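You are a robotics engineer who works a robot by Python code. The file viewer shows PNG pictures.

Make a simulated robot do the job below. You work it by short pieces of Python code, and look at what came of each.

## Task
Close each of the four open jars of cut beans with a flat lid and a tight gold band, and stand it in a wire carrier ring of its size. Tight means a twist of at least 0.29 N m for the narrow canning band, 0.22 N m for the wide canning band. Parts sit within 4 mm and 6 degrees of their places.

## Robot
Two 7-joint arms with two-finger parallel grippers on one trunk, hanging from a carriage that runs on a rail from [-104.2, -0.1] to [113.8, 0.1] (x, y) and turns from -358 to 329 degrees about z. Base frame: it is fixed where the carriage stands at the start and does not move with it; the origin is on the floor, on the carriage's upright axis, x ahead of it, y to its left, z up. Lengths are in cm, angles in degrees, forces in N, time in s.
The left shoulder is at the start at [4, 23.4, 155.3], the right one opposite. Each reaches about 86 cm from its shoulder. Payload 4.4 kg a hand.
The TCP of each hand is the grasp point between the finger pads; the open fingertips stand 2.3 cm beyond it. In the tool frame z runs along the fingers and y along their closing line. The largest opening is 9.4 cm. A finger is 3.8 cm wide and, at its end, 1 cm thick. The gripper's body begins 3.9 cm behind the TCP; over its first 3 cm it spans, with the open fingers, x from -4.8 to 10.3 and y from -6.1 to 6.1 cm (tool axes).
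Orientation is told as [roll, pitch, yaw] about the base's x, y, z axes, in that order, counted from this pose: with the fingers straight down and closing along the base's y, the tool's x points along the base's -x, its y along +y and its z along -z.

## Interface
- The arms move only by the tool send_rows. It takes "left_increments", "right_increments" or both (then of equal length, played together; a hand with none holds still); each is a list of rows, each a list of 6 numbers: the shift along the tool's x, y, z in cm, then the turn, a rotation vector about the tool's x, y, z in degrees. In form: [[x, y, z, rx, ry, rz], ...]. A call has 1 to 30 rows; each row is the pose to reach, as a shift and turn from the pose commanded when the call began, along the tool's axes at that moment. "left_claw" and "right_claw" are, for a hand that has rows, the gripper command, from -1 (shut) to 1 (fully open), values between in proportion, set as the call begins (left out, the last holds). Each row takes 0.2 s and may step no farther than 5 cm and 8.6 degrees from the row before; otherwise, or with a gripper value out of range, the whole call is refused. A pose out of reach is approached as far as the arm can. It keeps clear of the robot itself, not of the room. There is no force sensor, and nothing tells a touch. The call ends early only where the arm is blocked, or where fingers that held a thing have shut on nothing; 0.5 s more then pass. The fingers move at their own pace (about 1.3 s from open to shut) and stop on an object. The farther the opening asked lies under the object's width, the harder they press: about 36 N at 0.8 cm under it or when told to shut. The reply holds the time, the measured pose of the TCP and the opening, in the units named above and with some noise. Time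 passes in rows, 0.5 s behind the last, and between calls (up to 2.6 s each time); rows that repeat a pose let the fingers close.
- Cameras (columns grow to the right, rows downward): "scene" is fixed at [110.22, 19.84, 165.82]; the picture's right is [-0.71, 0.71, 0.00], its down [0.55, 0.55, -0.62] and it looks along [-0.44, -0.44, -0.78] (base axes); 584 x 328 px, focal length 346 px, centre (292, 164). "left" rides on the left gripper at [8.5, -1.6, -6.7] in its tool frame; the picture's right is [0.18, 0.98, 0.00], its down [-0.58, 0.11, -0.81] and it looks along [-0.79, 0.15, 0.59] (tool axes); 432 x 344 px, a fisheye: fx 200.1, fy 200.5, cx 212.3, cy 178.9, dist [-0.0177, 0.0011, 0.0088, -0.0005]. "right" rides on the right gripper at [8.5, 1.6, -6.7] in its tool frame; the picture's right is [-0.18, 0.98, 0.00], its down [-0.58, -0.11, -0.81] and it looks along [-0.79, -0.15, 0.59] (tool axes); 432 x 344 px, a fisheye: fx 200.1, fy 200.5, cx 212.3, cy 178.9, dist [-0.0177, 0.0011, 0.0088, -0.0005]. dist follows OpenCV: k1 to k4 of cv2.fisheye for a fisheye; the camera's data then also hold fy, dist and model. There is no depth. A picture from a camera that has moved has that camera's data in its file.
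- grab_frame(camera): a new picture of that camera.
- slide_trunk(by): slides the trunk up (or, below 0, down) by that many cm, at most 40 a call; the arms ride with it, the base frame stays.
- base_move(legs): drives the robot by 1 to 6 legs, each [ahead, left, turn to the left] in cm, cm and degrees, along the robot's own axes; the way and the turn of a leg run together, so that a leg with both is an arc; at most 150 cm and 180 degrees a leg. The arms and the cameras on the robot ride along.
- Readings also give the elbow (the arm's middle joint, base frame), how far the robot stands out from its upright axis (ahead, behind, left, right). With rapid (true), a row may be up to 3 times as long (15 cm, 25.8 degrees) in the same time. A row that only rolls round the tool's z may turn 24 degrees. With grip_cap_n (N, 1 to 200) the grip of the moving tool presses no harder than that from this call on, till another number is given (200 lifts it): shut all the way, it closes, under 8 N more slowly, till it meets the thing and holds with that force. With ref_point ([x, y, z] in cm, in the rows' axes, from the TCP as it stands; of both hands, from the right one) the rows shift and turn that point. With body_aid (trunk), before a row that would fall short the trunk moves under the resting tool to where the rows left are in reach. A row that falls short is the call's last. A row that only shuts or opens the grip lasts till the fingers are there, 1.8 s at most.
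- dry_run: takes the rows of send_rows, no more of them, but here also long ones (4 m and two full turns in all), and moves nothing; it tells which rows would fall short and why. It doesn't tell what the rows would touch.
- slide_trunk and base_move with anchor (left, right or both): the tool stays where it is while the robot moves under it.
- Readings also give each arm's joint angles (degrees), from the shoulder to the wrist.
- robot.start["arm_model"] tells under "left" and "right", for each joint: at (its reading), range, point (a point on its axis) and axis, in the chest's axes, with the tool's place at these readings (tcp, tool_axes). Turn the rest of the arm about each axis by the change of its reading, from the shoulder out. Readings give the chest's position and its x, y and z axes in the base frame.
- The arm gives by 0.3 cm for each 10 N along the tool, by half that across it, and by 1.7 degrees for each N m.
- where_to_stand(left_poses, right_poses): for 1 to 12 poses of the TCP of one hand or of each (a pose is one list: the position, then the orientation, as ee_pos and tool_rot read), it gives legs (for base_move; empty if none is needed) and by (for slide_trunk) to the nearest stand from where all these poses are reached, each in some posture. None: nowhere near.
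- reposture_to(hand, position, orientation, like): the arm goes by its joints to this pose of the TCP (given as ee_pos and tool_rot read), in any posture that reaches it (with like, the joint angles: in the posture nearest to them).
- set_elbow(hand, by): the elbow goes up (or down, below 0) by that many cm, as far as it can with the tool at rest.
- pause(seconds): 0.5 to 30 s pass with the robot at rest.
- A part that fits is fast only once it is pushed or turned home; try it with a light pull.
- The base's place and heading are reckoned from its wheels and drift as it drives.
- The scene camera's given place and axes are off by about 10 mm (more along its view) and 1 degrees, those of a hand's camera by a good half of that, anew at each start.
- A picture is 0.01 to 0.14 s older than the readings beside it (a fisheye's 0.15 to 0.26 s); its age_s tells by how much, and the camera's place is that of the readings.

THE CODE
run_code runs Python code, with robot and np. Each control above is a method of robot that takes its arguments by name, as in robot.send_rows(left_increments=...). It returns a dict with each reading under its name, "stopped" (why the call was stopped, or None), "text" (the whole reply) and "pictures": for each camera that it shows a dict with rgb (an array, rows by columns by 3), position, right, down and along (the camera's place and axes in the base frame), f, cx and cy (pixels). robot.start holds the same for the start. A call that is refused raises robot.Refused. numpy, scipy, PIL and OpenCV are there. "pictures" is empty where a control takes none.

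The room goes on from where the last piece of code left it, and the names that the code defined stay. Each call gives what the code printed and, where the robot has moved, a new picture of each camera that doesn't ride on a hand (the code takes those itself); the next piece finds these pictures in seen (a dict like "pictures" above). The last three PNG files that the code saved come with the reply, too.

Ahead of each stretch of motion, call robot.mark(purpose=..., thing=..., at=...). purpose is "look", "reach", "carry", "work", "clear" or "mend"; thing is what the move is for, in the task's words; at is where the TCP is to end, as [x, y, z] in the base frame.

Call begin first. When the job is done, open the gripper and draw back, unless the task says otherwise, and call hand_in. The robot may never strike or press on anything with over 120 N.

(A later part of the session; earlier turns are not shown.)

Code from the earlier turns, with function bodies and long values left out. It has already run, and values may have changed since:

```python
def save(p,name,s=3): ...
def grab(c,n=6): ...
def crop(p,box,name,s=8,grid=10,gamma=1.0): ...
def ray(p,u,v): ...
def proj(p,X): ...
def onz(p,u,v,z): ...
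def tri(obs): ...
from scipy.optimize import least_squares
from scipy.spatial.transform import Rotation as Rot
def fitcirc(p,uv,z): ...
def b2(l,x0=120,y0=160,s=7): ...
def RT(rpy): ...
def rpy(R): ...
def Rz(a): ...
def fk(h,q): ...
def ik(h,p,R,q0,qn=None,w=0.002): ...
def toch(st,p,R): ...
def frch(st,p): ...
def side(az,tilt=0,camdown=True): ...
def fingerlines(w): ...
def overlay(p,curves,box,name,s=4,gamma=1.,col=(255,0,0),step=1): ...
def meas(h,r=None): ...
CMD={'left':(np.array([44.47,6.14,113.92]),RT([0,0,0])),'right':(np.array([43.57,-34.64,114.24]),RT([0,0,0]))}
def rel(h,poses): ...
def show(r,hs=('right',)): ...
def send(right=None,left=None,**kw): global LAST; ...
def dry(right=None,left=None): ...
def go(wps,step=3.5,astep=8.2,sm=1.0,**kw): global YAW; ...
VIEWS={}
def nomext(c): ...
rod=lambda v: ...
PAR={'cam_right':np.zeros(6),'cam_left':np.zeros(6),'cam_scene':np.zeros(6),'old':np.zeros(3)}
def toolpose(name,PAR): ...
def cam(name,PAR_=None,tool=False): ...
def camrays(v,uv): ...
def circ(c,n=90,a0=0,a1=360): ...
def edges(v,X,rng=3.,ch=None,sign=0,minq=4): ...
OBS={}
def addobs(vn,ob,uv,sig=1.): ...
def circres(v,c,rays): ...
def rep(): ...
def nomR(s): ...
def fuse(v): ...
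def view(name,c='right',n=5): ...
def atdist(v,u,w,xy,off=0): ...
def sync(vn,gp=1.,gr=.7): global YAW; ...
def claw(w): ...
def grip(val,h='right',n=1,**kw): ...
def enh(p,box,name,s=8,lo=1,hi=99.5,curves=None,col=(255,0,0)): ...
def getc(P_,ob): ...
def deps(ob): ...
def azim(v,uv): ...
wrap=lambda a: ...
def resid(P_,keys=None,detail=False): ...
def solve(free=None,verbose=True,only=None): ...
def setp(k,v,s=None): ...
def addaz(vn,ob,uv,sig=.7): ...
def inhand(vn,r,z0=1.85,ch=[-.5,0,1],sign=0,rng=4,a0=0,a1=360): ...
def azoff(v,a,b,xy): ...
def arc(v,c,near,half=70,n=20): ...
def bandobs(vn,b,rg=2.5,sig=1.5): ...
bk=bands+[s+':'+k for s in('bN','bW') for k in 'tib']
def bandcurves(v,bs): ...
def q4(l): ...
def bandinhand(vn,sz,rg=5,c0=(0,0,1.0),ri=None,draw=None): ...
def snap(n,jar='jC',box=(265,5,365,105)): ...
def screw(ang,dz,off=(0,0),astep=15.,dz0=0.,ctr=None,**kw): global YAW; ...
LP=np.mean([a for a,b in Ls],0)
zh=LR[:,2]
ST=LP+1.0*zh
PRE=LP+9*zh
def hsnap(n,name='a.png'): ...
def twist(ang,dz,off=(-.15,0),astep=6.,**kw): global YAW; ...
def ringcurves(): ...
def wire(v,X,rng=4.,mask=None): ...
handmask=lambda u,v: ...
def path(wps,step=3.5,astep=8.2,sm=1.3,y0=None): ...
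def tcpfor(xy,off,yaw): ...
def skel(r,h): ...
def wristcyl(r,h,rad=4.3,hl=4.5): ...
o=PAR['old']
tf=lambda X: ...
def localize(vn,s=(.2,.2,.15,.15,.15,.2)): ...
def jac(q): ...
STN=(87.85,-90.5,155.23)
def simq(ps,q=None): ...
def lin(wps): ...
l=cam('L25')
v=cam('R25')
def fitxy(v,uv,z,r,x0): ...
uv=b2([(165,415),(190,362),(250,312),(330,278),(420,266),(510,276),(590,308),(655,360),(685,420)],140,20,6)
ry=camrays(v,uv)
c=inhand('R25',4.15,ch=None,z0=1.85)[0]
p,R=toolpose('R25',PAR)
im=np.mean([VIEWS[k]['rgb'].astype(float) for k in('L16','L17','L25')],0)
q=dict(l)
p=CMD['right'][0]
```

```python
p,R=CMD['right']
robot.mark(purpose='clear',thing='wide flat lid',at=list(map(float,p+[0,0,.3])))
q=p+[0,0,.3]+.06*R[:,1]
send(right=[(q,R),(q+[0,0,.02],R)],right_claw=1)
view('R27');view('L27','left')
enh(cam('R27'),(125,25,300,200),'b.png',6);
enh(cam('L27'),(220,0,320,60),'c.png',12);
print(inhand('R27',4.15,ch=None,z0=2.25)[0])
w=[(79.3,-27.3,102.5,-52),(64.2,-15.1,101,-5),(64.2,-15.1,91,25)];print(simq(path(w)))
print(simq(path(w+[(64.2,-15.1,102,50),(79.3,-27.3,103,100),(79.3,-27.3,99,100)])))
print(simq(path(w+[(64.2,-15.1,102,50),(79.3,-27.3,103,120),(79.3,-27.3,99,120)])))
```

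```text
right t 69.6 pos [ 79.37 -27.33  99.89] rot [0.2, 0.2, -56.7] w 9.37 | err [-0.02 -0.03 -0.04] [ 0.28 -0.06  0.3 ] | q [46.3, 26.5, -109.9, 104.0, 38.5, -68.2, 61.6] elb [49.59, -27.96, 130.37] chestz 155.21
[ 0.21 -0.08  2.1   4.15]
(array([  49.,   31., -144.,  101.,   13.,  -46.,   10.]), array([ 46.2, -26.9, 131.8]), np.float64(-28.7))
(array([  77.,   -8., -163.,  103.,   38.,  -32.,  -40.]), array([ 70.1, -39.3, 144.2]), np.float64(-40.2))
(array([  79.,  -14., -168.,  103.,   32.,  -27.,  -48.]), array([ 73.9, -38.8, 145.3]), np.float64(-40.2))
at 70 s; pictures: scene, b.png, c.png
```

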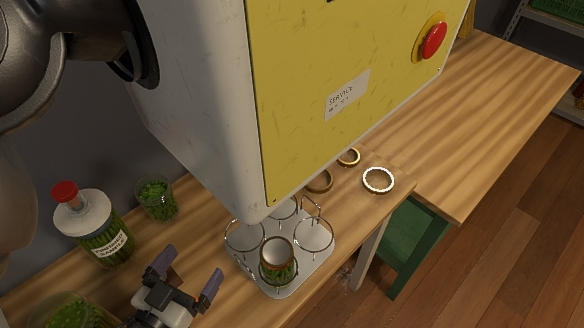

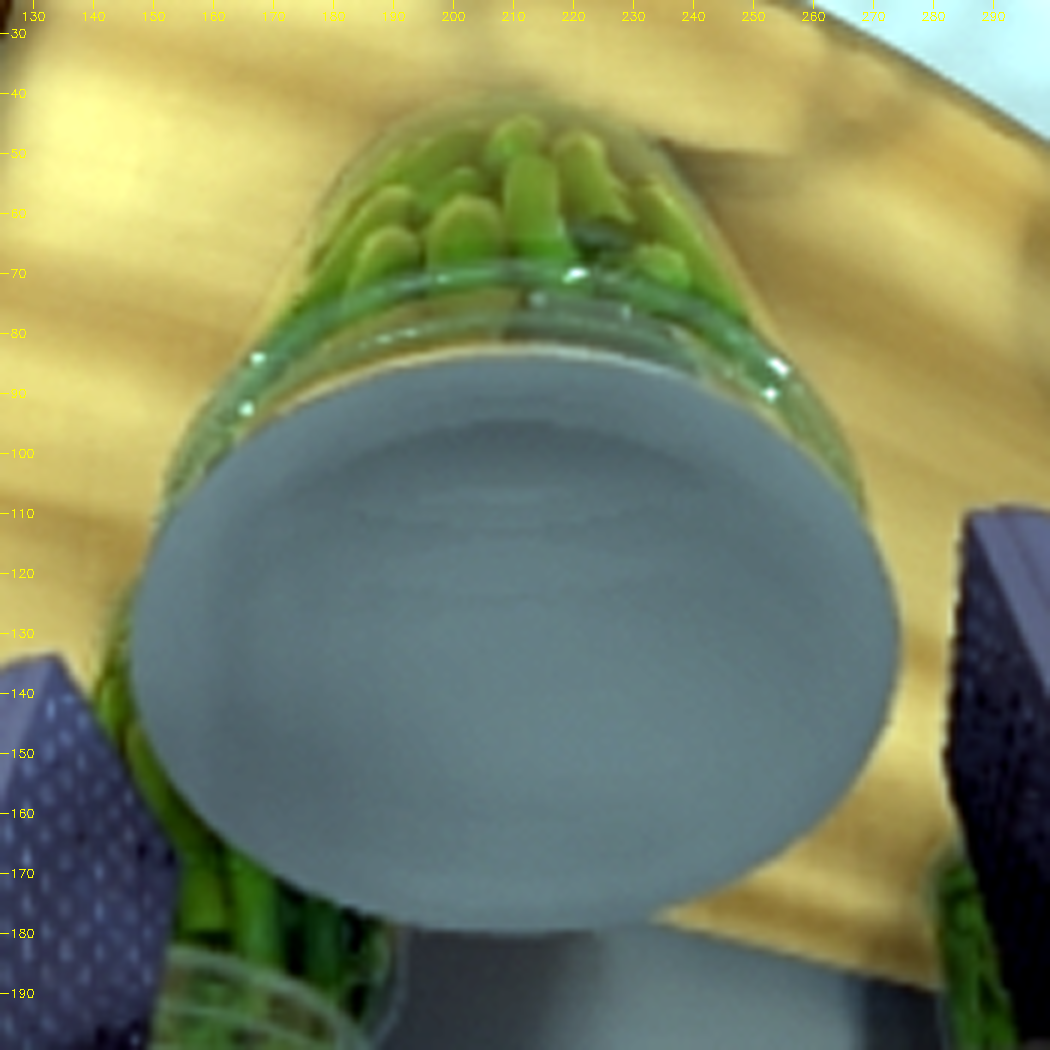

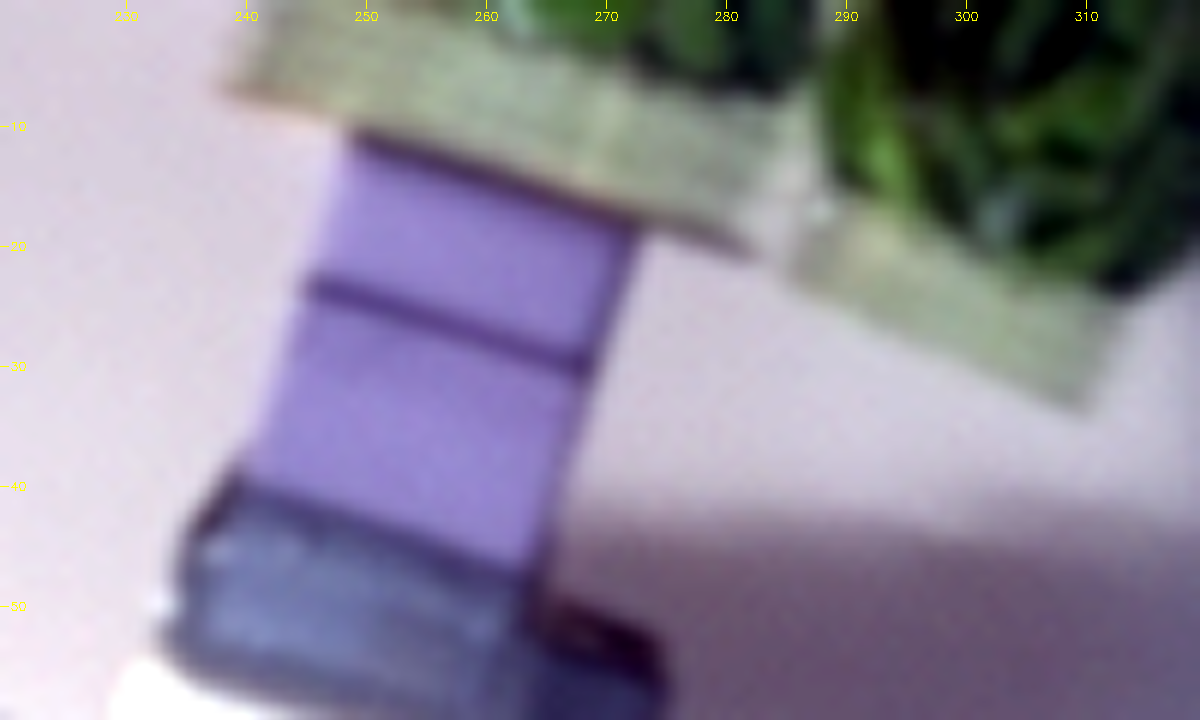

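```python
def stationwp(y0,y1,z=114.6): return [(PRE[0],PRE[1],z,y0-20),(ST[0],ST[1],z,y0),(ST[0],ST[1],z,y1),(o[0],o[1],z,y1)]
o=LP+8*zh
plan=[('B band',[(64.2,-15.1,88,35)]),('B',[(64.2,-15.1,102,65),(79.3,-27.3,103,120),(79.3,-27.3,99,120)]),('B end',[(79.3,-27.3,99,0),(79.3,-27.3,99,-135)]),
('st',[(79.3,-27.3,108,-110)]+stationwp(-40,-100)),('r3',[(78.8,-3.3,115,-90),(78.8,-3.3,99,-90)]),
('lN1',[(54.2,-26.1,102,-80),(54.2,-26.1,90,-80)]),('A lid',[(54.2,-26.1,102,-70),(77.4,-38.1,103,-47),(77.4,-38.1,100,-47)]),('bN1',[(51.3,-14.6,102,0),(51.3,-14.6,88,0)]),('A',[(51.3,-14.6,102,5),(77.4,-38.1,103,26),(77.4,-38.1,100,26)]),('A end',[(77.4,-38.1,100,-80),(77.4,-38.1,100,-180)]),
('st',[(77.4,-38.1,108,-150)]+stationwp(10,-100)),('r1',[(78.8,-15,110,-90),(78.8,-15,100,-90)]),
('lW1',[(53.3,-36.4,102,-90),(53.3,-36.4,90,-90)]),('D lid',[(60,-36,102,-80),(100,-37,103,-20),(100,-37,100,-20)]),('bW1',[(52.4,-3,103,0),(52.4,-3,88,0)]),('D',[(52.4,-3,103,0),(100,-37,103,26),(100,-37,99,26)]),('D end',[(100,-37,99,-125)]),('st',[(100,-37,108,-100)]+stationwp(60,-100)),('r2',[(90.4,-15,110,-90),(90.4,-15,99,-90)])]
def simplan(q,start,plan):
    for n,w in plan:
        q,e,ym=simq(lin([start]+w),q);start=w[-1];print('  ',n,q,e,ym)
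start=(64.2,-15.1,99,35);pc,Rc=toch(STN,start[:3],RT([0,0,35]))
for qn in([-30,0,0,105,0,-75,-125],[-28,15,-20,105,5,-75,-105]):
    q,e=ik('right',pc,Rc,qn);print(q,frch(STN,fk('right',q)[2][3]));simplan(q,start,plan)
    q0=simq(path([(79.3,-27.3,104,-52)]))[0]
    print('joint-linear',[(frch(STN,fk('right',q0+(q-q0)*t)[0]).round(0)) for t in np.linspace(0,1,6)])
```

```text
[ -37.48    0.42   -0.19  118.08    0.23  -80.6  -125.14] [ 64.29  16.51 123.61]
   B band [ -31.    0.   -0.   94.    0.  -64. -125.] [ 64.3  12.7 121.5] 0
   B [  -7.   11.  -37.  103.    4.  -90. -172.] [ 59.4  -1.5 118.1] -1.5
   B end [ -9. -54.  34. 103. -39. -64.  10.] [ 93.6  -2.9 131.6] -2.9
   st [-86. -59. -42. 116. -65. -52.   5.] [ 97.9  12.9 151.7] -2.9
   r3 [-58. -36.   2. 116. -20. -54. -21.] [ 86.6  20.1 136.6] 0
   lN1 [-13.  -6.  23.  88.  -0. -74. -35.] [ 66.9   1.6 118.1] 0
   A lid [ -2. -14.  -6.  91. -14. -91. -38.] [ 74.   -5.7 118.9] -5.7
   bN1 [-31.  18.   1.  91.  19. -60. -91.] [ 52.8  12.  123.2] -5.7
   A [  3.   4. -27.  91.   5. -92. -89.] [ 63.   -8.8 118. ] -8.8
   A end [  4. -41.  29.  91. -39. -76.  67.] [ 87.9  -8.8 126.3] -8.8
   st [-54. -35. -44. 116. -54. -84.  25.] [ 87.9  18.3 135.9] -8.8
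   r1 [-39. -19. -11. 115. -22. -77.   1.] [ 77.3  16.1 126.1] 0
   lW1 [  0.   3.  15.  73.   3. -75. -16.] [ 61.8  -7.1 117.9] -7.1
   D lid [ 10. -21. -34.  65. -12. -85. -32.] [ 79.5 -12.2 121.9] -12.2
   bW1 [-42.  36. -21.  94.  14. -43. -62.] [ 43.7  14.9 130.1] -12.1
   D [ 16. -15. -47.  63.   1. -84. -68.] [ 76.2 -15.5 121.5] -15.5
   D end [  4. -34. -11.  63. -34. -77.  58.] [ 86.   -9.1 124.9] -15.5
   st [-40. -23. -50. 116. -44. -99.  37.] [ 81.6  15.8 128.2] -9.1
   r2 [-31. -12. -33. 102. -26. -82.  28.] [ 74.1  12.3 122.7] 0
joint-linear [array([ 79., -28., 104.]), array([ 90., -26., 108.]), array([ 94., -28., 111.]), array([ 89., -30., 110.]), array([ 79., -27., 104.]), array([ 64., -15.,  99.])]
[ -34.84   19.61  -15.29  118.07    6.73  -79.25 -102.94] [ 52.75  14.14 124.33]
   B band [ -28.   16.  -18.   94.    6.  -63. -105.] [ 55.1  10.9 121.9] 0
   B [   2.   19.  -52.  103.   13.  -88. -158.] [ 54.2  -6.7 119.2] -7.0
   B end [-16. -46.  21. 103. -36. -70.  19.] [ 90.5   0.4 128.5] -6.8
   st [-65. -45. -41. 116. -59. -72.  16.] [ 92.5  17.7 142.6] 0
   r3 [-57. -19. -11. 116. -22. -61.   0.] [ 77.4  23.8 133.4] 0
   lN1 [-16.   5.  11.  88.   8. -73. -22.] [ 60.8   3.5 118.5] 0
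   A lid [  0.  -4. -18.  91.  -3. -92. -26.] [ 67.7  -6.9 117.9] -6.9
   bN1 [-30.  30. -14.  91.  22. -55. -75.] [ 46.2   9.9 125.3] -6.9
   A [  8.  12. -38.  91.  14. -91. -79.] [ 58.6 -11.5 118.9] -11.7
   A end [  0. -35.  19.  91. -33. -81.  73.] [ 84.8  -7.2 123.9] -11.5
   st [-42. -26. -48. 116. -46. -96.  34.] [ 82.9  16.5 129.6] -7.2
   r1 [-36.  -6. -20. 115. -17. -82.  15.] [ 69.6  15.5 123.4] 0
   lW1 [ -1.  10.   3.  73.  11. -74.  -7.] [ 57.5  -6.3 118.4] -6.3
   D lid [ 14. -16. -44.  65.  -1. -86. -24.] [ 76.8 -14.6 121.4] -14.6
   bW1 [-35.  45. -38.  94.  11. -40. -43.] [ 39.1  10.1 131.1] -14.7
   D [ 20. -12. -55.  63.   9. -84. -62.] [ 74.5 -17.6 121.8] -17.6
   D end [  5. -30. -18.  63. -27. -80.  63.] [ 83.9  -9.8 123.7] -17.7
   st [ -33.  -18.  -54.  116.  -38. -105.   44.] [ 78.7  13.3 125. ] -9.8
   r2 [-26.  -6. -39. 102. -21. -85.  36.] [ 70.5  10.3 121. ] 0
joint-linear [array([ 79., -28., 104.]), array([ 86., -25., 105.]), array([ 88., -25., 106.]), array([ 84., -25., 105.]), array([ 76., -22., 102.]), array([ 64., -15.,  99.])]
at 70 s; pictures: none, as the robot has not moved
```

```python
for qn in([-20,36,-45,118,10,-75,-75],[-5,44,-65,118,10,-70,-55]):
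    q,e=ik('right',pc,Rc,qn);print(q,frch(STN,fk('right',q)[2][3]));simplan(q,start,plan)
    print('joint-linear',[(frch(STN,fk('right',q0+(q-q0)*t)[0]).round(0)) for t in np.linspace(0,1,6)])
```

```text
[-22.57  40.4  -39.27 118.07  13.22 -74.59 -76.27] [ 41.7    5.61 126.79]
   B band [-18.  32. -42.  94.  11. -59. -81.] [ 46.1   4.3 123.4] 0
   B [  14.   26.  -68.  103.   22.  -84. -144.] [ 50.5 -13.2 121.6] -13.7
   B end [-20. -32.   5. 103. -29. -79.  34.] [ 84.1   3.8 124.1] -13.1
   st [-47. -30. -46. 116. -50. -91.  30.] [ 85.1  17.6 132.4] 0
   r3 [-51.  -1. -25. 116. -21. -69.  23.] [ 66.4  23.4 129.4] 0
   lN1 [-16.  18.  -5.  88.  17. -70.  -6.] [ 52.9   3.4 120.2] 0
   A lid [  5.   7. -31.  91.   9. -92. -12.] [ 61.2  -9.8 118.3] -9.8
   bN1 [-23.  43. -33.  91.  24. -49. -58.] [ 40.4   5.3 127.8] -9.8
   A [ 14.  18. -49.  91.  22. -88. -70.] [ 55.  -14.7 120.5] -14.9
   A end [ -2. -26.   8.  91. -26. -86.  82.] [ 80.7  -6.  121.4] -14.6
   st [ -31.  -17.  -55.  116.  -36. -106.   46.] [ 78.1  12.6 124.3] -6.0
   r1 [-30.   6. -31. 115. -10. -86.  31.] [ 61.9  12.5 121.5] 0
   lW1 [ -0.  19. -10.  73.  20. -71.   4.] [ 52.5  -6.6 119.7] -6.6
   D lid [ 19. -12. -54.  65.   9. -86. -16.] [ 74.3 -17.5 121.7] -17.5
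   bW1 [-24.  52. -56.  94.   6. -38. -26.] [ 36.5   5.1 131.6] -17.4
   D [ 24.  -9. -63.  63.  17. -82. -57.] [ 73.  -20.  122.4] -20.3
   D end [  7. -25. -26.  63. -19. -82.  68.] [ 81.6 -11.  122.6] -19.9
   st [ -25.  -14.  -58.  116.  -30. -110.   53.] [ 75.9   9.9 122.2] -13.5
   r2 [-21.  -0. -47. 102. -15. -88.  45.] [ 67.    7.4 119.4] 0
joint-linear [array([ 79., -28., 104.]), array([ 82., -25., 103.]), array([ 81., -23., 103.]), array([ 78., -21., 101.]), array([ 72., -19., 100.]), array([ 64., -15.,  99.])]
[ -4.64  50.42 -64.2  118.06  16.16 -69.95 -57.88] [ 37.32  -2.81 129.18]
   B band [ -4.  41. -66.  94.  14. -56. -62.] [ 42.1  -3.  125. ] -3.0
   B [  27.   29.  -86.  103.   30.  -78. -132.] [ 49.  -19.5 124.8] -20.2
   B end [-18. -14. -12. 103. -17. -87.  52.] [ 74.3   4.7 120. ] -19.5
   st [ -30.  -17.  -55.  116.  -35. -107.   47.] [ 77.7  12.2 124. ] 0
   r3 [-39.  17. -42. 116. -16. -77.  46.] [ 55.9  17.6 125.5] 0
   lN1 [-12.  33. -26.  88.  26. -63.  12.] [ 44.9   0.1 123.3] 0
   A lid [ 13.  17. -46.  91.  21. -88.   1.] [ 55.7 -13.9 120.1] -14.2
   bN1 [-11.  51. -55.  91.  24. -43. -40.] [ 36.8  -0.5 129.9] -14.0
   A [ 22.  23. -62.  91.  30. -83. -61.] [ 52.1 -18.4 122.8] -18.8
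   A end [ -2. -15.  -5.  91. -15. -90.  94.] [ 74.4  -5.7 119.1] -18.4
   st [ -19.  -10.  -63.  116.  -23. -114.   60.] [ 73.7   6.5 120.3] -9.8
   r1 [-21.  18. -45. 115.  -3. -88.  47.] [ 55.1   7.1 120.5] 0
   lW1 [  3.  29. -27.  73.  30. -66.  15.] [ 47.5  -8.3 121.9] -8.3
   D lid [ 25.  -8. -65.  65.  20. -84.  -9.] [ 72.4 -20.7 122.7] -21.1
   bW1 [-11.  56. -75.  94.   2. -38. -10.] [ 35.3   0.3 131.8] -20.7
   D [ 30.  -7. -74.  63.  27. -80. -50.] [ 71.7 -23.  123.8] -23.7
   D end [ 11. -19. -37.  63.  -8. -84.  76.] [ 78.6 -13.2 121.7] -23.0
   st [ -15.   -8.  -65.  116.  -19. -115.   65.] [ 72.7   4.6 119.5] -19.1
   r2 [-12.   6. -57. 102.  -7. -90.  57.] [ 63.    2.6 118.2] 0
joint-linear [array([ 79., -28., 104.]), array([ 79., -25., 103.]), array([ 77., -22., 101.]), array([ 74., -20., 100.]), array([ 69., -18.,  99.]), array([ 64., -15.,  99.])]
at 70 s; pictures: none, as the robot has not moved
```

```python
robot.mark(purpose='reach',thing='wide gold band',at=[64.2,-15.1,88.3])
go([(79.3,-27.2,102.5,-56),(78,-26,105.5,-48)],sm=.6)
tp=np.array([64.2,-15.1,100.]);pc,Rc=toch(STN,tp,RT([0,0,35]));q,e=ik('right',pc,Rc,[-10,48,-57,118,15,-71,-63])
LAST=robot.reposture_to(hand='right',position=list(map(float,tp)),orientation=[0,0,35],like=list(map(float,q)))
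CMD['right']=(tp,RT([0,0,35]));YAW=35.;show(LAST)
if not LAST['stopped'] and np.linalg.norm(meas('right')[0]-tp)<1:
    go([(64.2,-15.1,90.8,35)],step=3)
    view('R28');view('L28','left')
    v=cam('R28');overlay(v,bandcurves(v,['bN1','bW1','bW2'])+[circ(PAR['lN1'],40)]+ringcurves(),(0,0,432,250),'a.png',4,gamma=.8);
    enh(cam('L28'),(220,0,320,60),'c.png',8);
```

```text
right t 70.6 pos [ 77.82 -25.87 105.66] rot [0.1, -0.3, -48.0] w 9.37 | err [-0.18  0.13  0.16] [-0.16 -0.28  0.  ] | q [51.9, 30.7, -112.2, 116.4, 39.4, -72.8, 58.2] elb [47.29, -29.41, 133.34] chestz 155.21
right t 73.5 pos [ 64.23 -15.21  99.95] rot [0.1, -0.2, 35.2] w 9.37 | err [ 0.03 -0.11 -0.05] [ 0.2  -0.11  0.2 ] | q [-9.2, 49.3, -57.7, 119.8, 16.3, -72.3, -61.9] elb [37.69, -0.78, 128.9] chestz 155.25
right t 75.2 pos [ 64.14 -15.01  90.67] rot [0.0, -0.2, 35.1] w 9.37 | err [-0.06  0.09 -0.13] [ 0.11 -0.16  0.1 ] | q [-7.7, 41.9, -60.2, 100.5, 14.4, -60.3, -65.1] elb [41.15, -0.79, 125.75] chestz 155.25
at 75 s; pictures: scene, a.png, c.png
```

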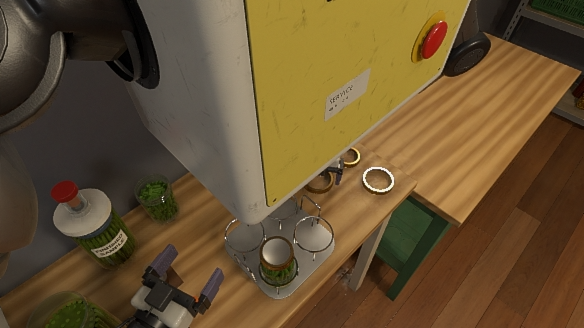

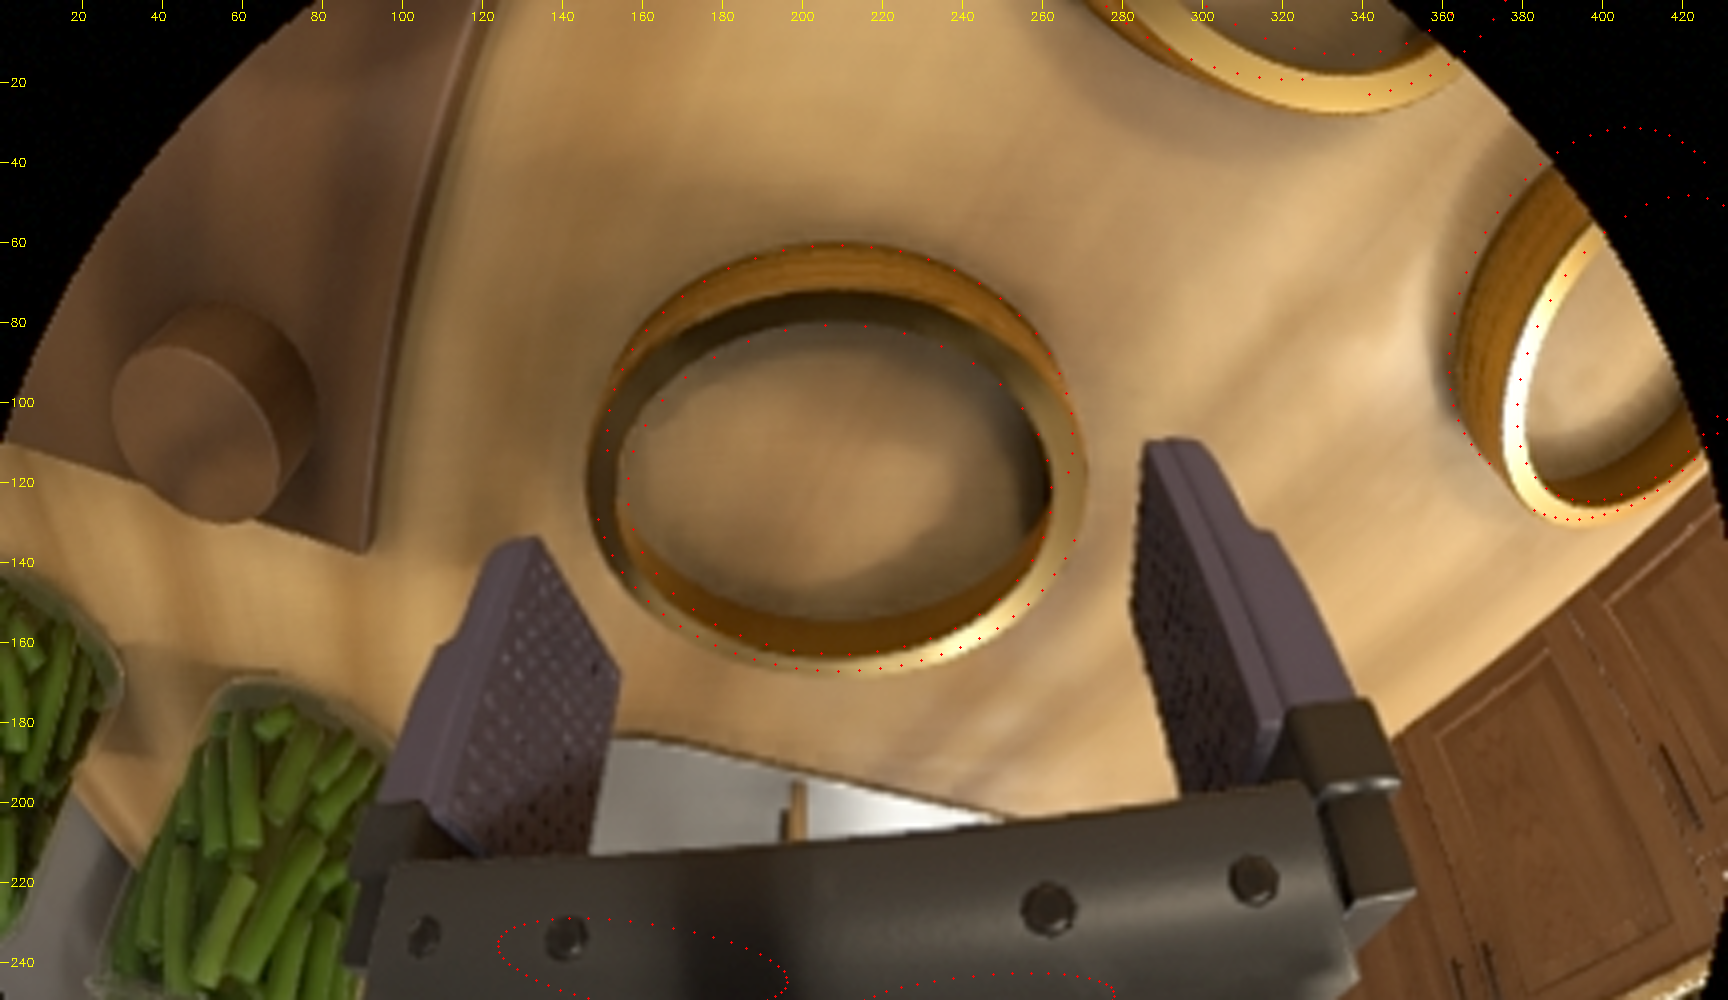

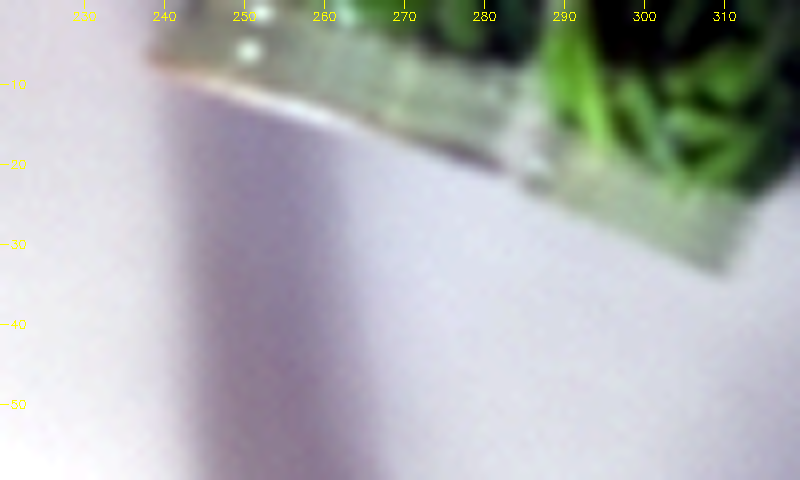

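```python
setp('bW:i',[87.45,3.7],[.15,.1]);setp('bW:t',[87.35,4.33],[.15,.1]);setp('bW:b',[85.85,4.38],[.15,.1])
setp('bN:i',[87.45,2.85],[.15,.1]);setp('bN:t',[87.35,3.5],[.15,.1]);setp('bN:b',[85.85,3.55],[.15,.1])
for rg in(3.5,2):
    for b in('bW2','bN1','bW1'): bandobs('R28',b,rg,1. if b=='bW2' else 2.)
    localize('R28')
for vn,bs in(('R4',['bN1','bW2']),('R9',['bN2','bW1','bW2'])):
    for b in bs: bandobs(vn,b,2.2,1.5)
solve(only=['cam_right','v_R28']+bk)
v=cam('R28');overlay(v,bandcurves(v,['bN1','bW1','bW2']),(120,0,432,190),'a.png',5,gamma=.8);
p,R=toolpose('R28',PAR);print(p,R.T@(np.r_[PAR['bW2'],PAR['bW:i'][0]]-p))
```

```text
cam_right [ 0.18  0.04 -0.49 -0.16 -0.28 -0.07] +- [0.06 0.04 0.06 0.11 0.14 0.15]
bN1 [ 51.39 -14.71] +- [0.09 0.09]
bW1 [52.42 -3.15] +- [0.1  0.12]
bN2 [64.7  -0.87] +- [0.11 0.1 ]
bW2 [ 64.18 -15.12] +- [0.08 0.07]
bN:t [87.3   3.49] +- [0.1  0.07]
bW:t [87.32  4.29] +- [0.08 0.05]
bN:i [87.43  2.85] +- [0.08 0.03]
bW:i [87.37  3.69] +- [0.07 0.02]
bN:b [85.88  3.53] +- [0.11 0.04]
bW:b [85.82  4.39] +- [0.09 0.03]
v_R28 [ 0.1   0.13 -0.11 -0.03 -0.02  0.07] +- [0.09 0.08 0.08 0.14 0.14 0.18]
[ 64.27 -14.83  90.59] [ 0.26 -0.18  3.23]
at 75 s; pictures: a.png
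```

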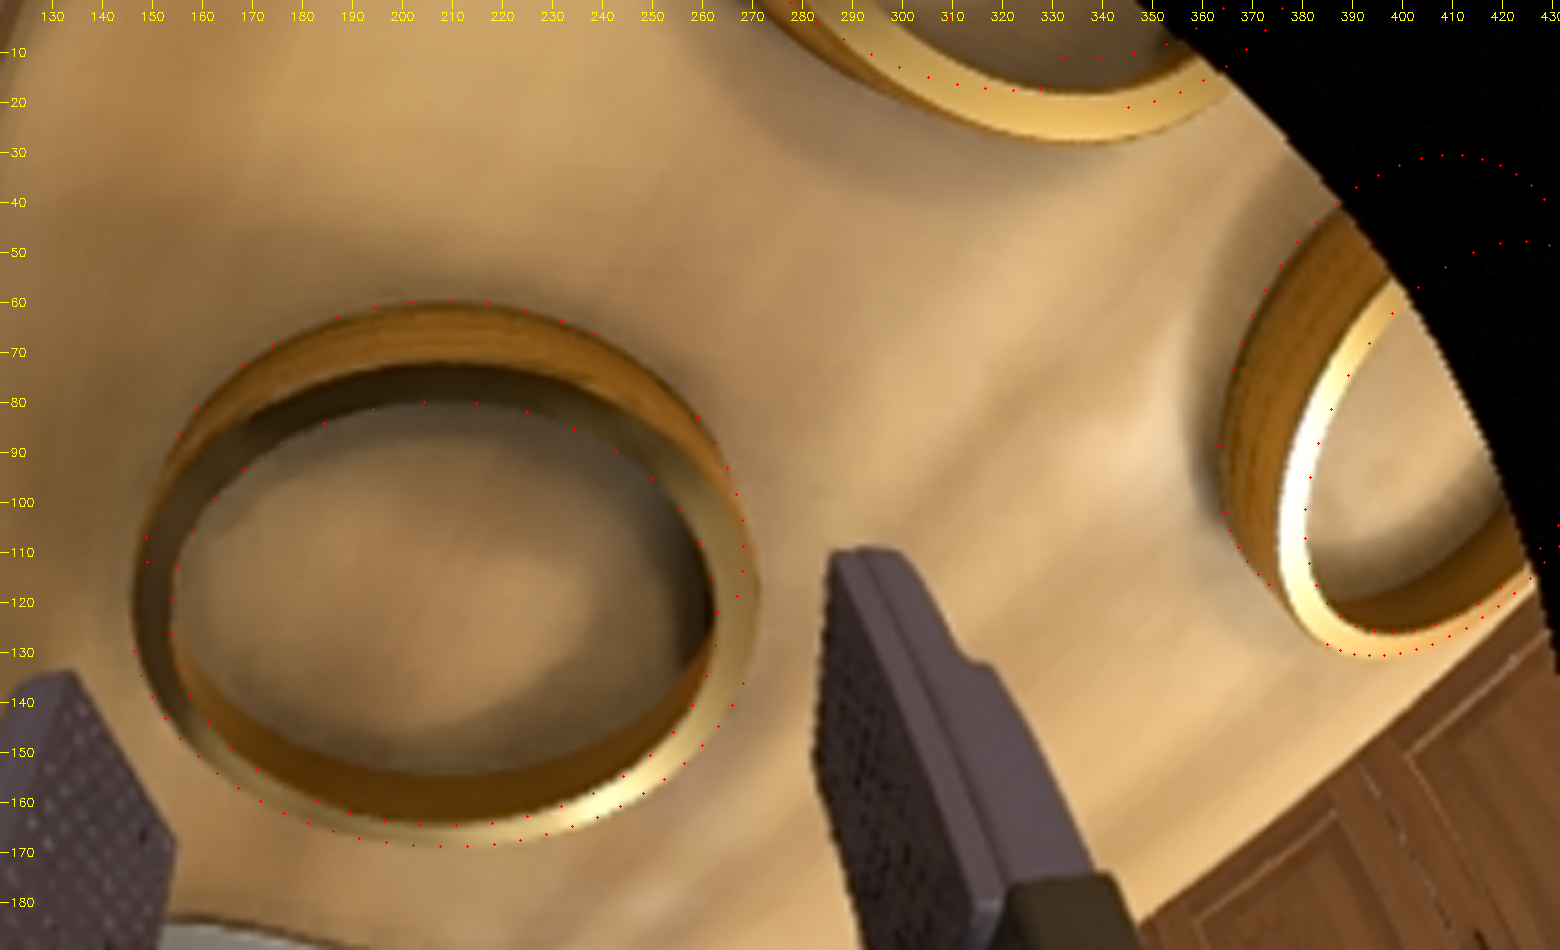

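```python
for k in [k for k in OBS if k[0]=='R28' and k[1].startswith('bN1')]: del OBS[k]
sync('R28',1,.5)
go([(64.18,-15.12,89.95,35),(64.18,-15.12,88.25,35)],step=.9,sm=.6)
e=meas('right')[0]-CMD['right'][0]
if e[2]<.45:
    grip(-1,grip_cap_n=24)
    view('R29');print(bandinhand('R29','bW',3,c0=(0,0,.85),draw='b.png'))
    if 8.5<LAST['right_gripper_width']<9.1:
        robot.mark(purpose='carry',thing='wide gold band',at=[79.25,-27.2,99.2])
        go([(64.2,-15.1,101,62),(67,-17.5,103,76),(79.25,-27.2,103,117),(79.25,-27.2,101.3,120)],step=3.5)
        view('R30');view('L30','left')
        v=cam('R30');overlay(v,[circ(np.r_[PAR['jB'],97.75,4.12])],(110,20,320,210),'a.png',6,gamma=.8);
        enh(cam('L30'),(220,0,320,60),'c.png',12);
```

```text
sync R28 [ 0.07  0.27 -0.21] [ 0.12 -0.17  0.11]
right t 76.2 pos [ 63.95 -15.42  88.39] rot [0.0, -0.1, 35.0] w 9.37 | err [-0.23 -0.3   0.14] [ 0.06 -0.08  0.  ] | q [-6.6, 39.8, -60.7, 95.0, 14.8, -57.2, -66.3] elb [42.46, -1.46, 124.8] chestz 155.25
right t 77.1 pos [ 63.96 -15.4   88.38] rot [0.0, 0.3, 35.0] w 8.78 | err [-0.22 -0.28  0.13] [-0.17  0.25  0.  ] | q [-6.8, 39.7, -60.6, 95.1, 14.0, -57.4, -65.9] elb [42.34, -1.44, 124.66] chestz 155.25
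(array([-0.02, -0.02,  0.84,  3.69]), np.float64(0.189330419382271))
right t 80.2 pos [ 79.26 -27.45 101.68] rot [0.0, 0.1, 119.8] w 8.78 | err [ 0.01 -0.25  0.38] [-0.09 -0.05 -0.2 ] | q [25.4, 29.3, -81.5, 106.9, 29.5, -82.5, -133.0] elb [48.51, -18.71, 124.82] chestz 155.27
at 80 s; pictures: scene, b.png, a.png, c.png
```

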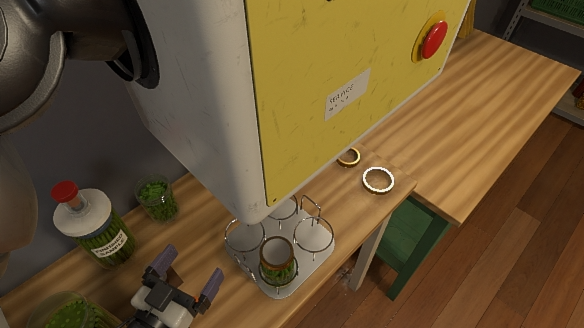

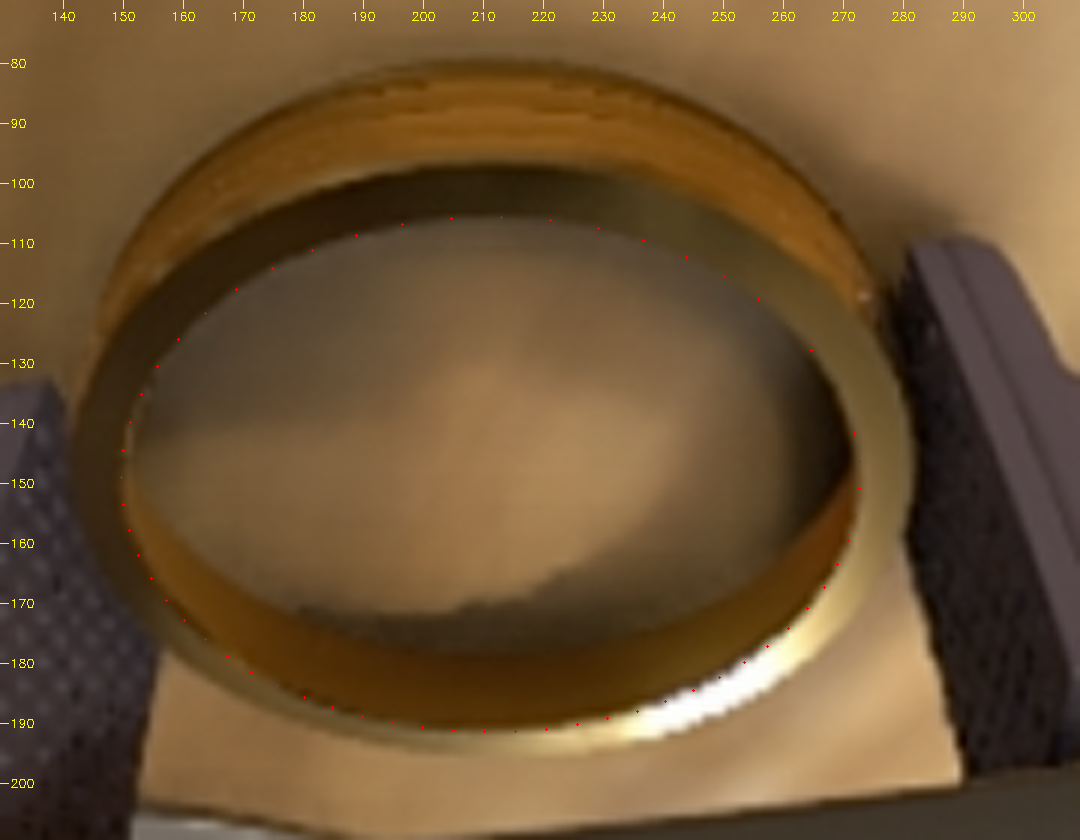

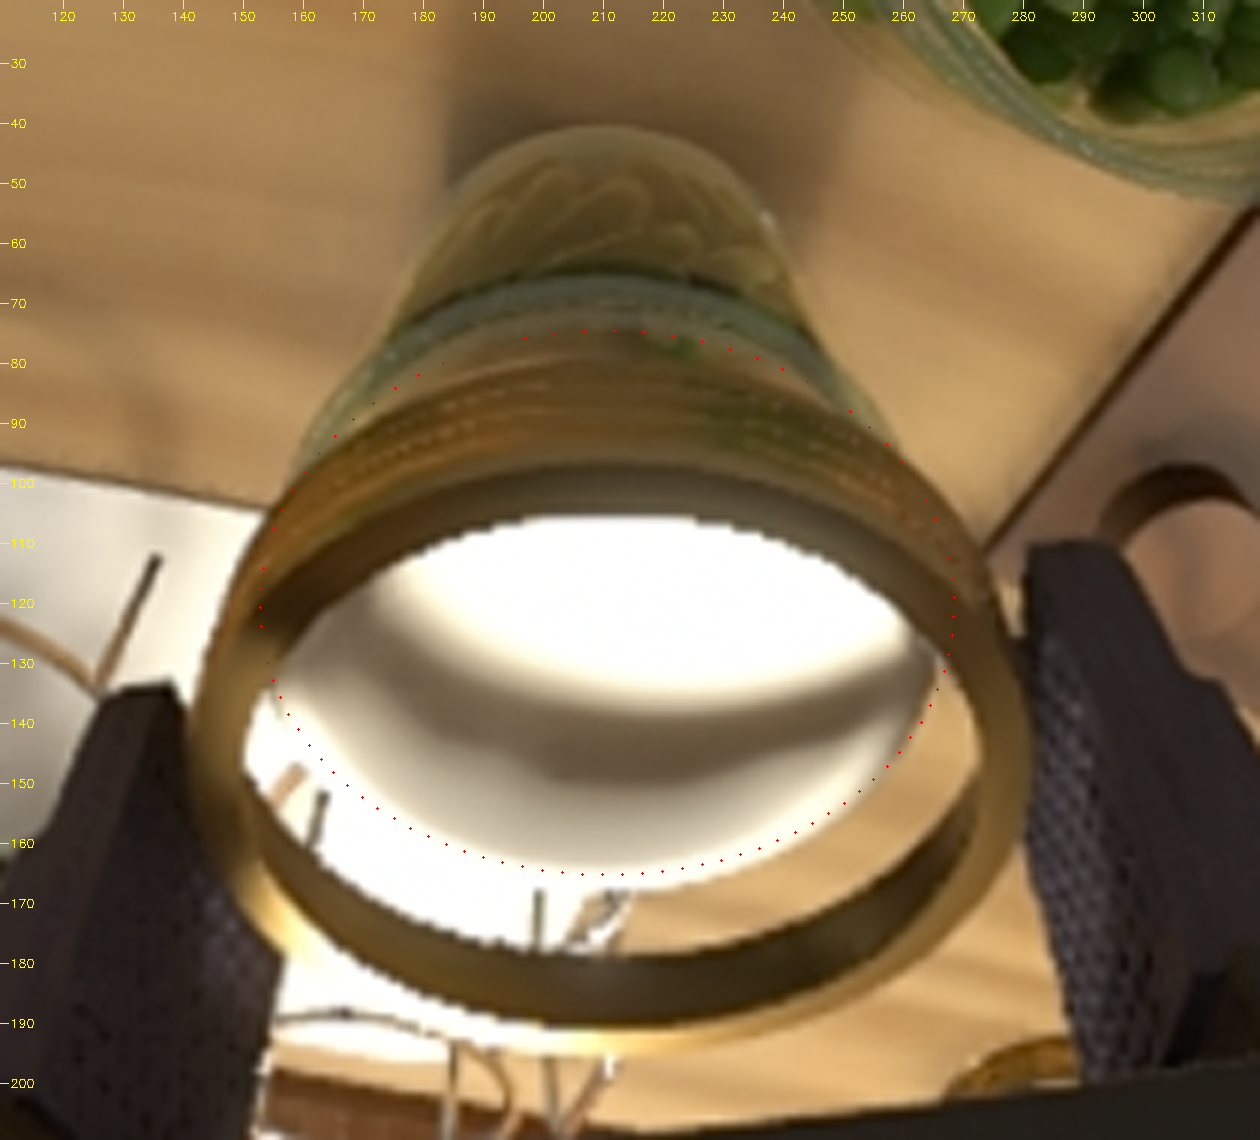

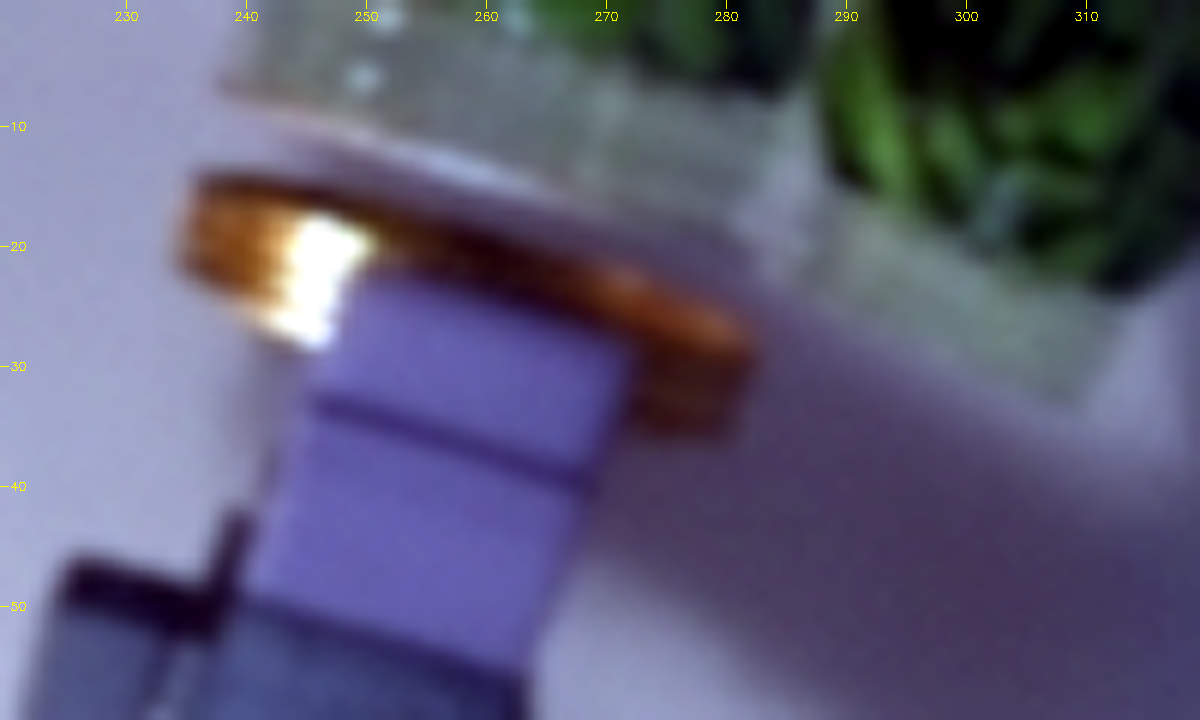

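```python
l=cam('L30');v=cam('R30')
print('band-jar L',azoff(l,[(235.3,14.3),(283,28.3)],[(237.5,7),(282.7,21)],PAR['jB']),'R',azoff(v,[(141.3,146),(282,146)],[(159,95),(260,95)],PAR['jB']))
print('z',[atdist(l,*u,PAR['jB'])[2] for u in[(235.3,14.3),(283,28.3),(237.5,7),(282.7,21)]])
uv=edges(v,arc(v,np.r_[PAR['jB'],97.8,4.12],False,70,30),4,sign=-1,ch=[0,0,1],minq=15);print('lid',len(uv),fitxy(v,uv,97.8,4.12,PAR['jB']))
uv=edges(v,arc(v,getc(PAR,'jB:b'),True,65),4);print('bottom',fitxy(v,uv,*PAR['W:b'],PAR['jB']))
p,R=toolpose('R30',PAR);print(p,p+R@[-.02,-.02,2.3])
```

```text
band-jar L [ 0.12 -0.19] R [-0.15 -0.05]
z [np.float64(99.26260581299763), np.float64(99.05352863780658), np.float64(97.78163010259426), np.float64(97.7509408576026)]
lid 19 [ 79.31 -26.82]
bottom [ 79.29 -26.86]
[ 79.23 -27.36 101.61] [ 79.24 -27.34  99.31]
at 80 s; pictures: none, as the robot has not moved
```

```python
sync('R30',1,.5)
p=CMD['right'][0]
go([(p[0]+.06,p[1]+.37,p[2]-.7,120),(p[0]+.06,p[1]+.37,p[2]-2.05,120)],step=.7,sm=.6)
def snap(n,box=(220,0,320,60)):
    view('R%s'%n);view('L%s'%n,'left')
    overlay(cam('R%s'%n),[],(120,25,310,205),'r.png',5,gamma=.8)
    enh(cam('L%s'%n),box,'l.png',10)
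    p,R=VIEWS['R%s'%n]['tool'];print('fused err',p-CMD['right'][0],Rot.from_matrix(R@CMD['right'][1].T).as_rotvec(degrees=True))
snap(31);print(bandinhand('R31','bW',1.5,c0=(0,0,.85)))
```

```text
sync R30 [-0.02 -0.16  0.31] [-0.06 -0.02 -0.17]
right t 81.2 pos [ 79.24 -27.11  99.52] rot [0.0, 0.1, 120.3] w 8.78 | err [-0.05 -0.12 -0.04] [-0.09 -0.05  0.3 ] | q [24.6, 28.5, -82.5, 103.4, 28.5, -79.5, -133.9] elb [48.86, -18.2, 124.29] chestz 155.27
fused err [-0.07 -0.05 -0.09] [-0.02 -0.01  0.29]
(array([-0.01, -0.01,  0.85,  3.69]), np.float64(0.1475640403797528))
at 81 s; pictures: scene, r.png, l.png
```

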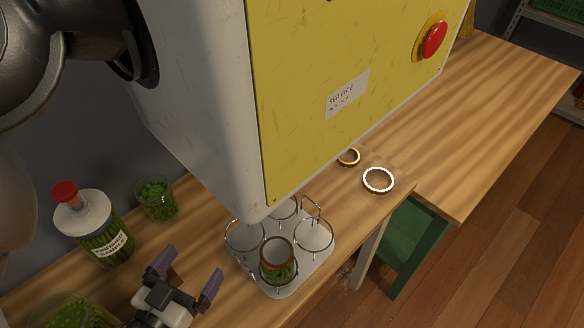

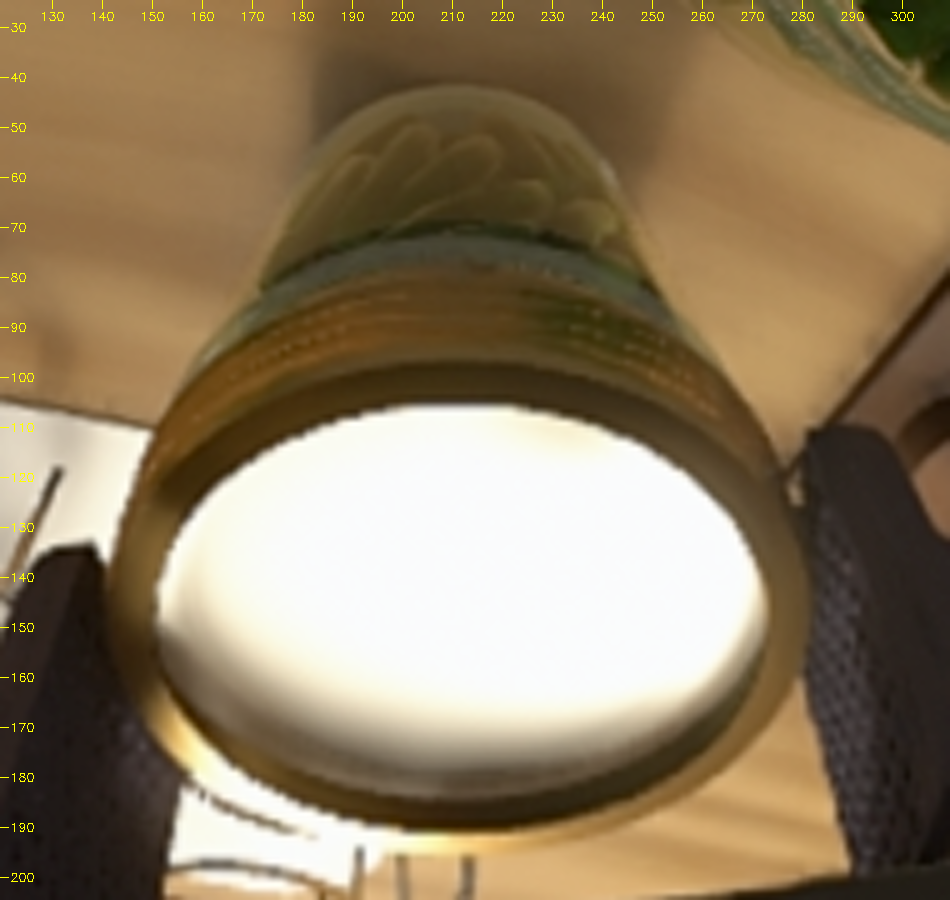

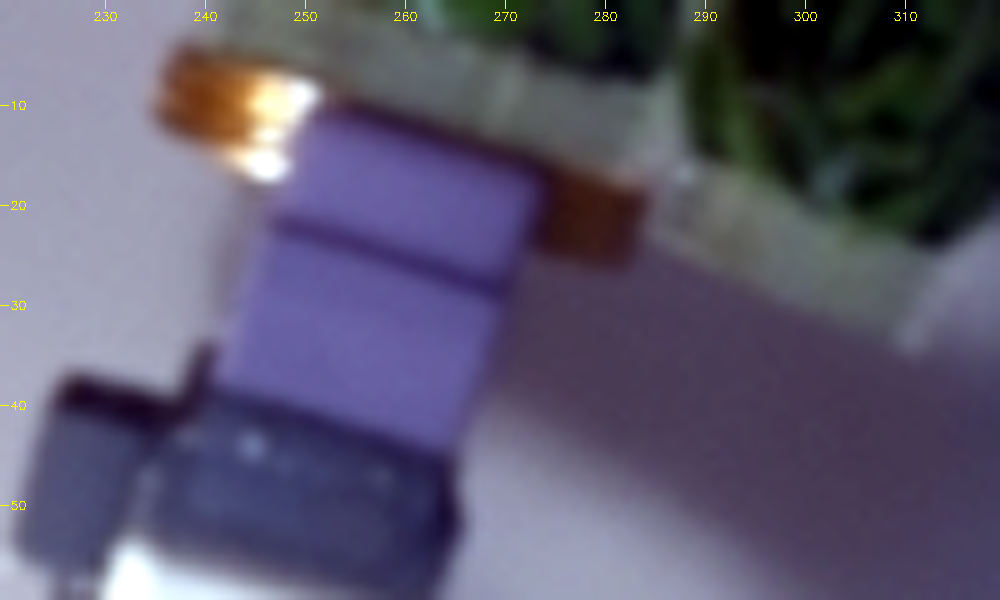

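```python
def screw(ang,dz,off=(0,0),astep=15.,dz0=0.,drift=(0,0),**kw):
    global YAW
    p,R=CMD['right'];o=np.array([off[0],off[1],0.]);c=p+R@o;n=int(np.ceil(abs(ang)/astep))+2;ps=[]
    w=np.ones(n);w[0]=.25;w[1]=.7;w[-1]=.2;w[-2]=.6;s=np.cumsum(w)/w.sum()
    for i,f in enumerate(s):
        Rn=RT([0,0,YAW-ang*f]);ps.append((c+[drift[0]*f,drift[1]*f,-dz0*min(1,(i+1)/1.5)-dz*f]-Rn@o,Rn))
    t=dry(right=ps)
    if 'every row' not in t: print('DRY',t);return
    r=send(right=ps,**kw);y=YAW-ang
    YAW=y if not r['stopped'] else y+(r['right_tool_rot'][2]-y)%360
    return r
robot.mark(purpose='work',thing='wide gold band',at=[79.3,-27.0,98.8])
screw(255,.55,(0,0),15,dz0=.35)
snap(32);print(bandinhand('R32','bW',1.5,c0=(0,0,.85)))
```

```text
DRY right hand would fall short: row 13, 14, 15, 16, 17, 18, 19 (row 13: joint 3, 7 at its end (1 is at the shoulder); short by 0.1 cm and 89.0 degrees; another posture of the arm reaches the last pose; with body_aid the robot looks for a place from which the rows are in reach)
fused err [-0.07 -0.05 -0.09] [-0.02 -0.01  0.29]
(array([-0.01, -0.01,  0.85,  3.69]), np.float64(0.16231493999365387))
at 81 s; pictures: scene, r.png, l.png
```

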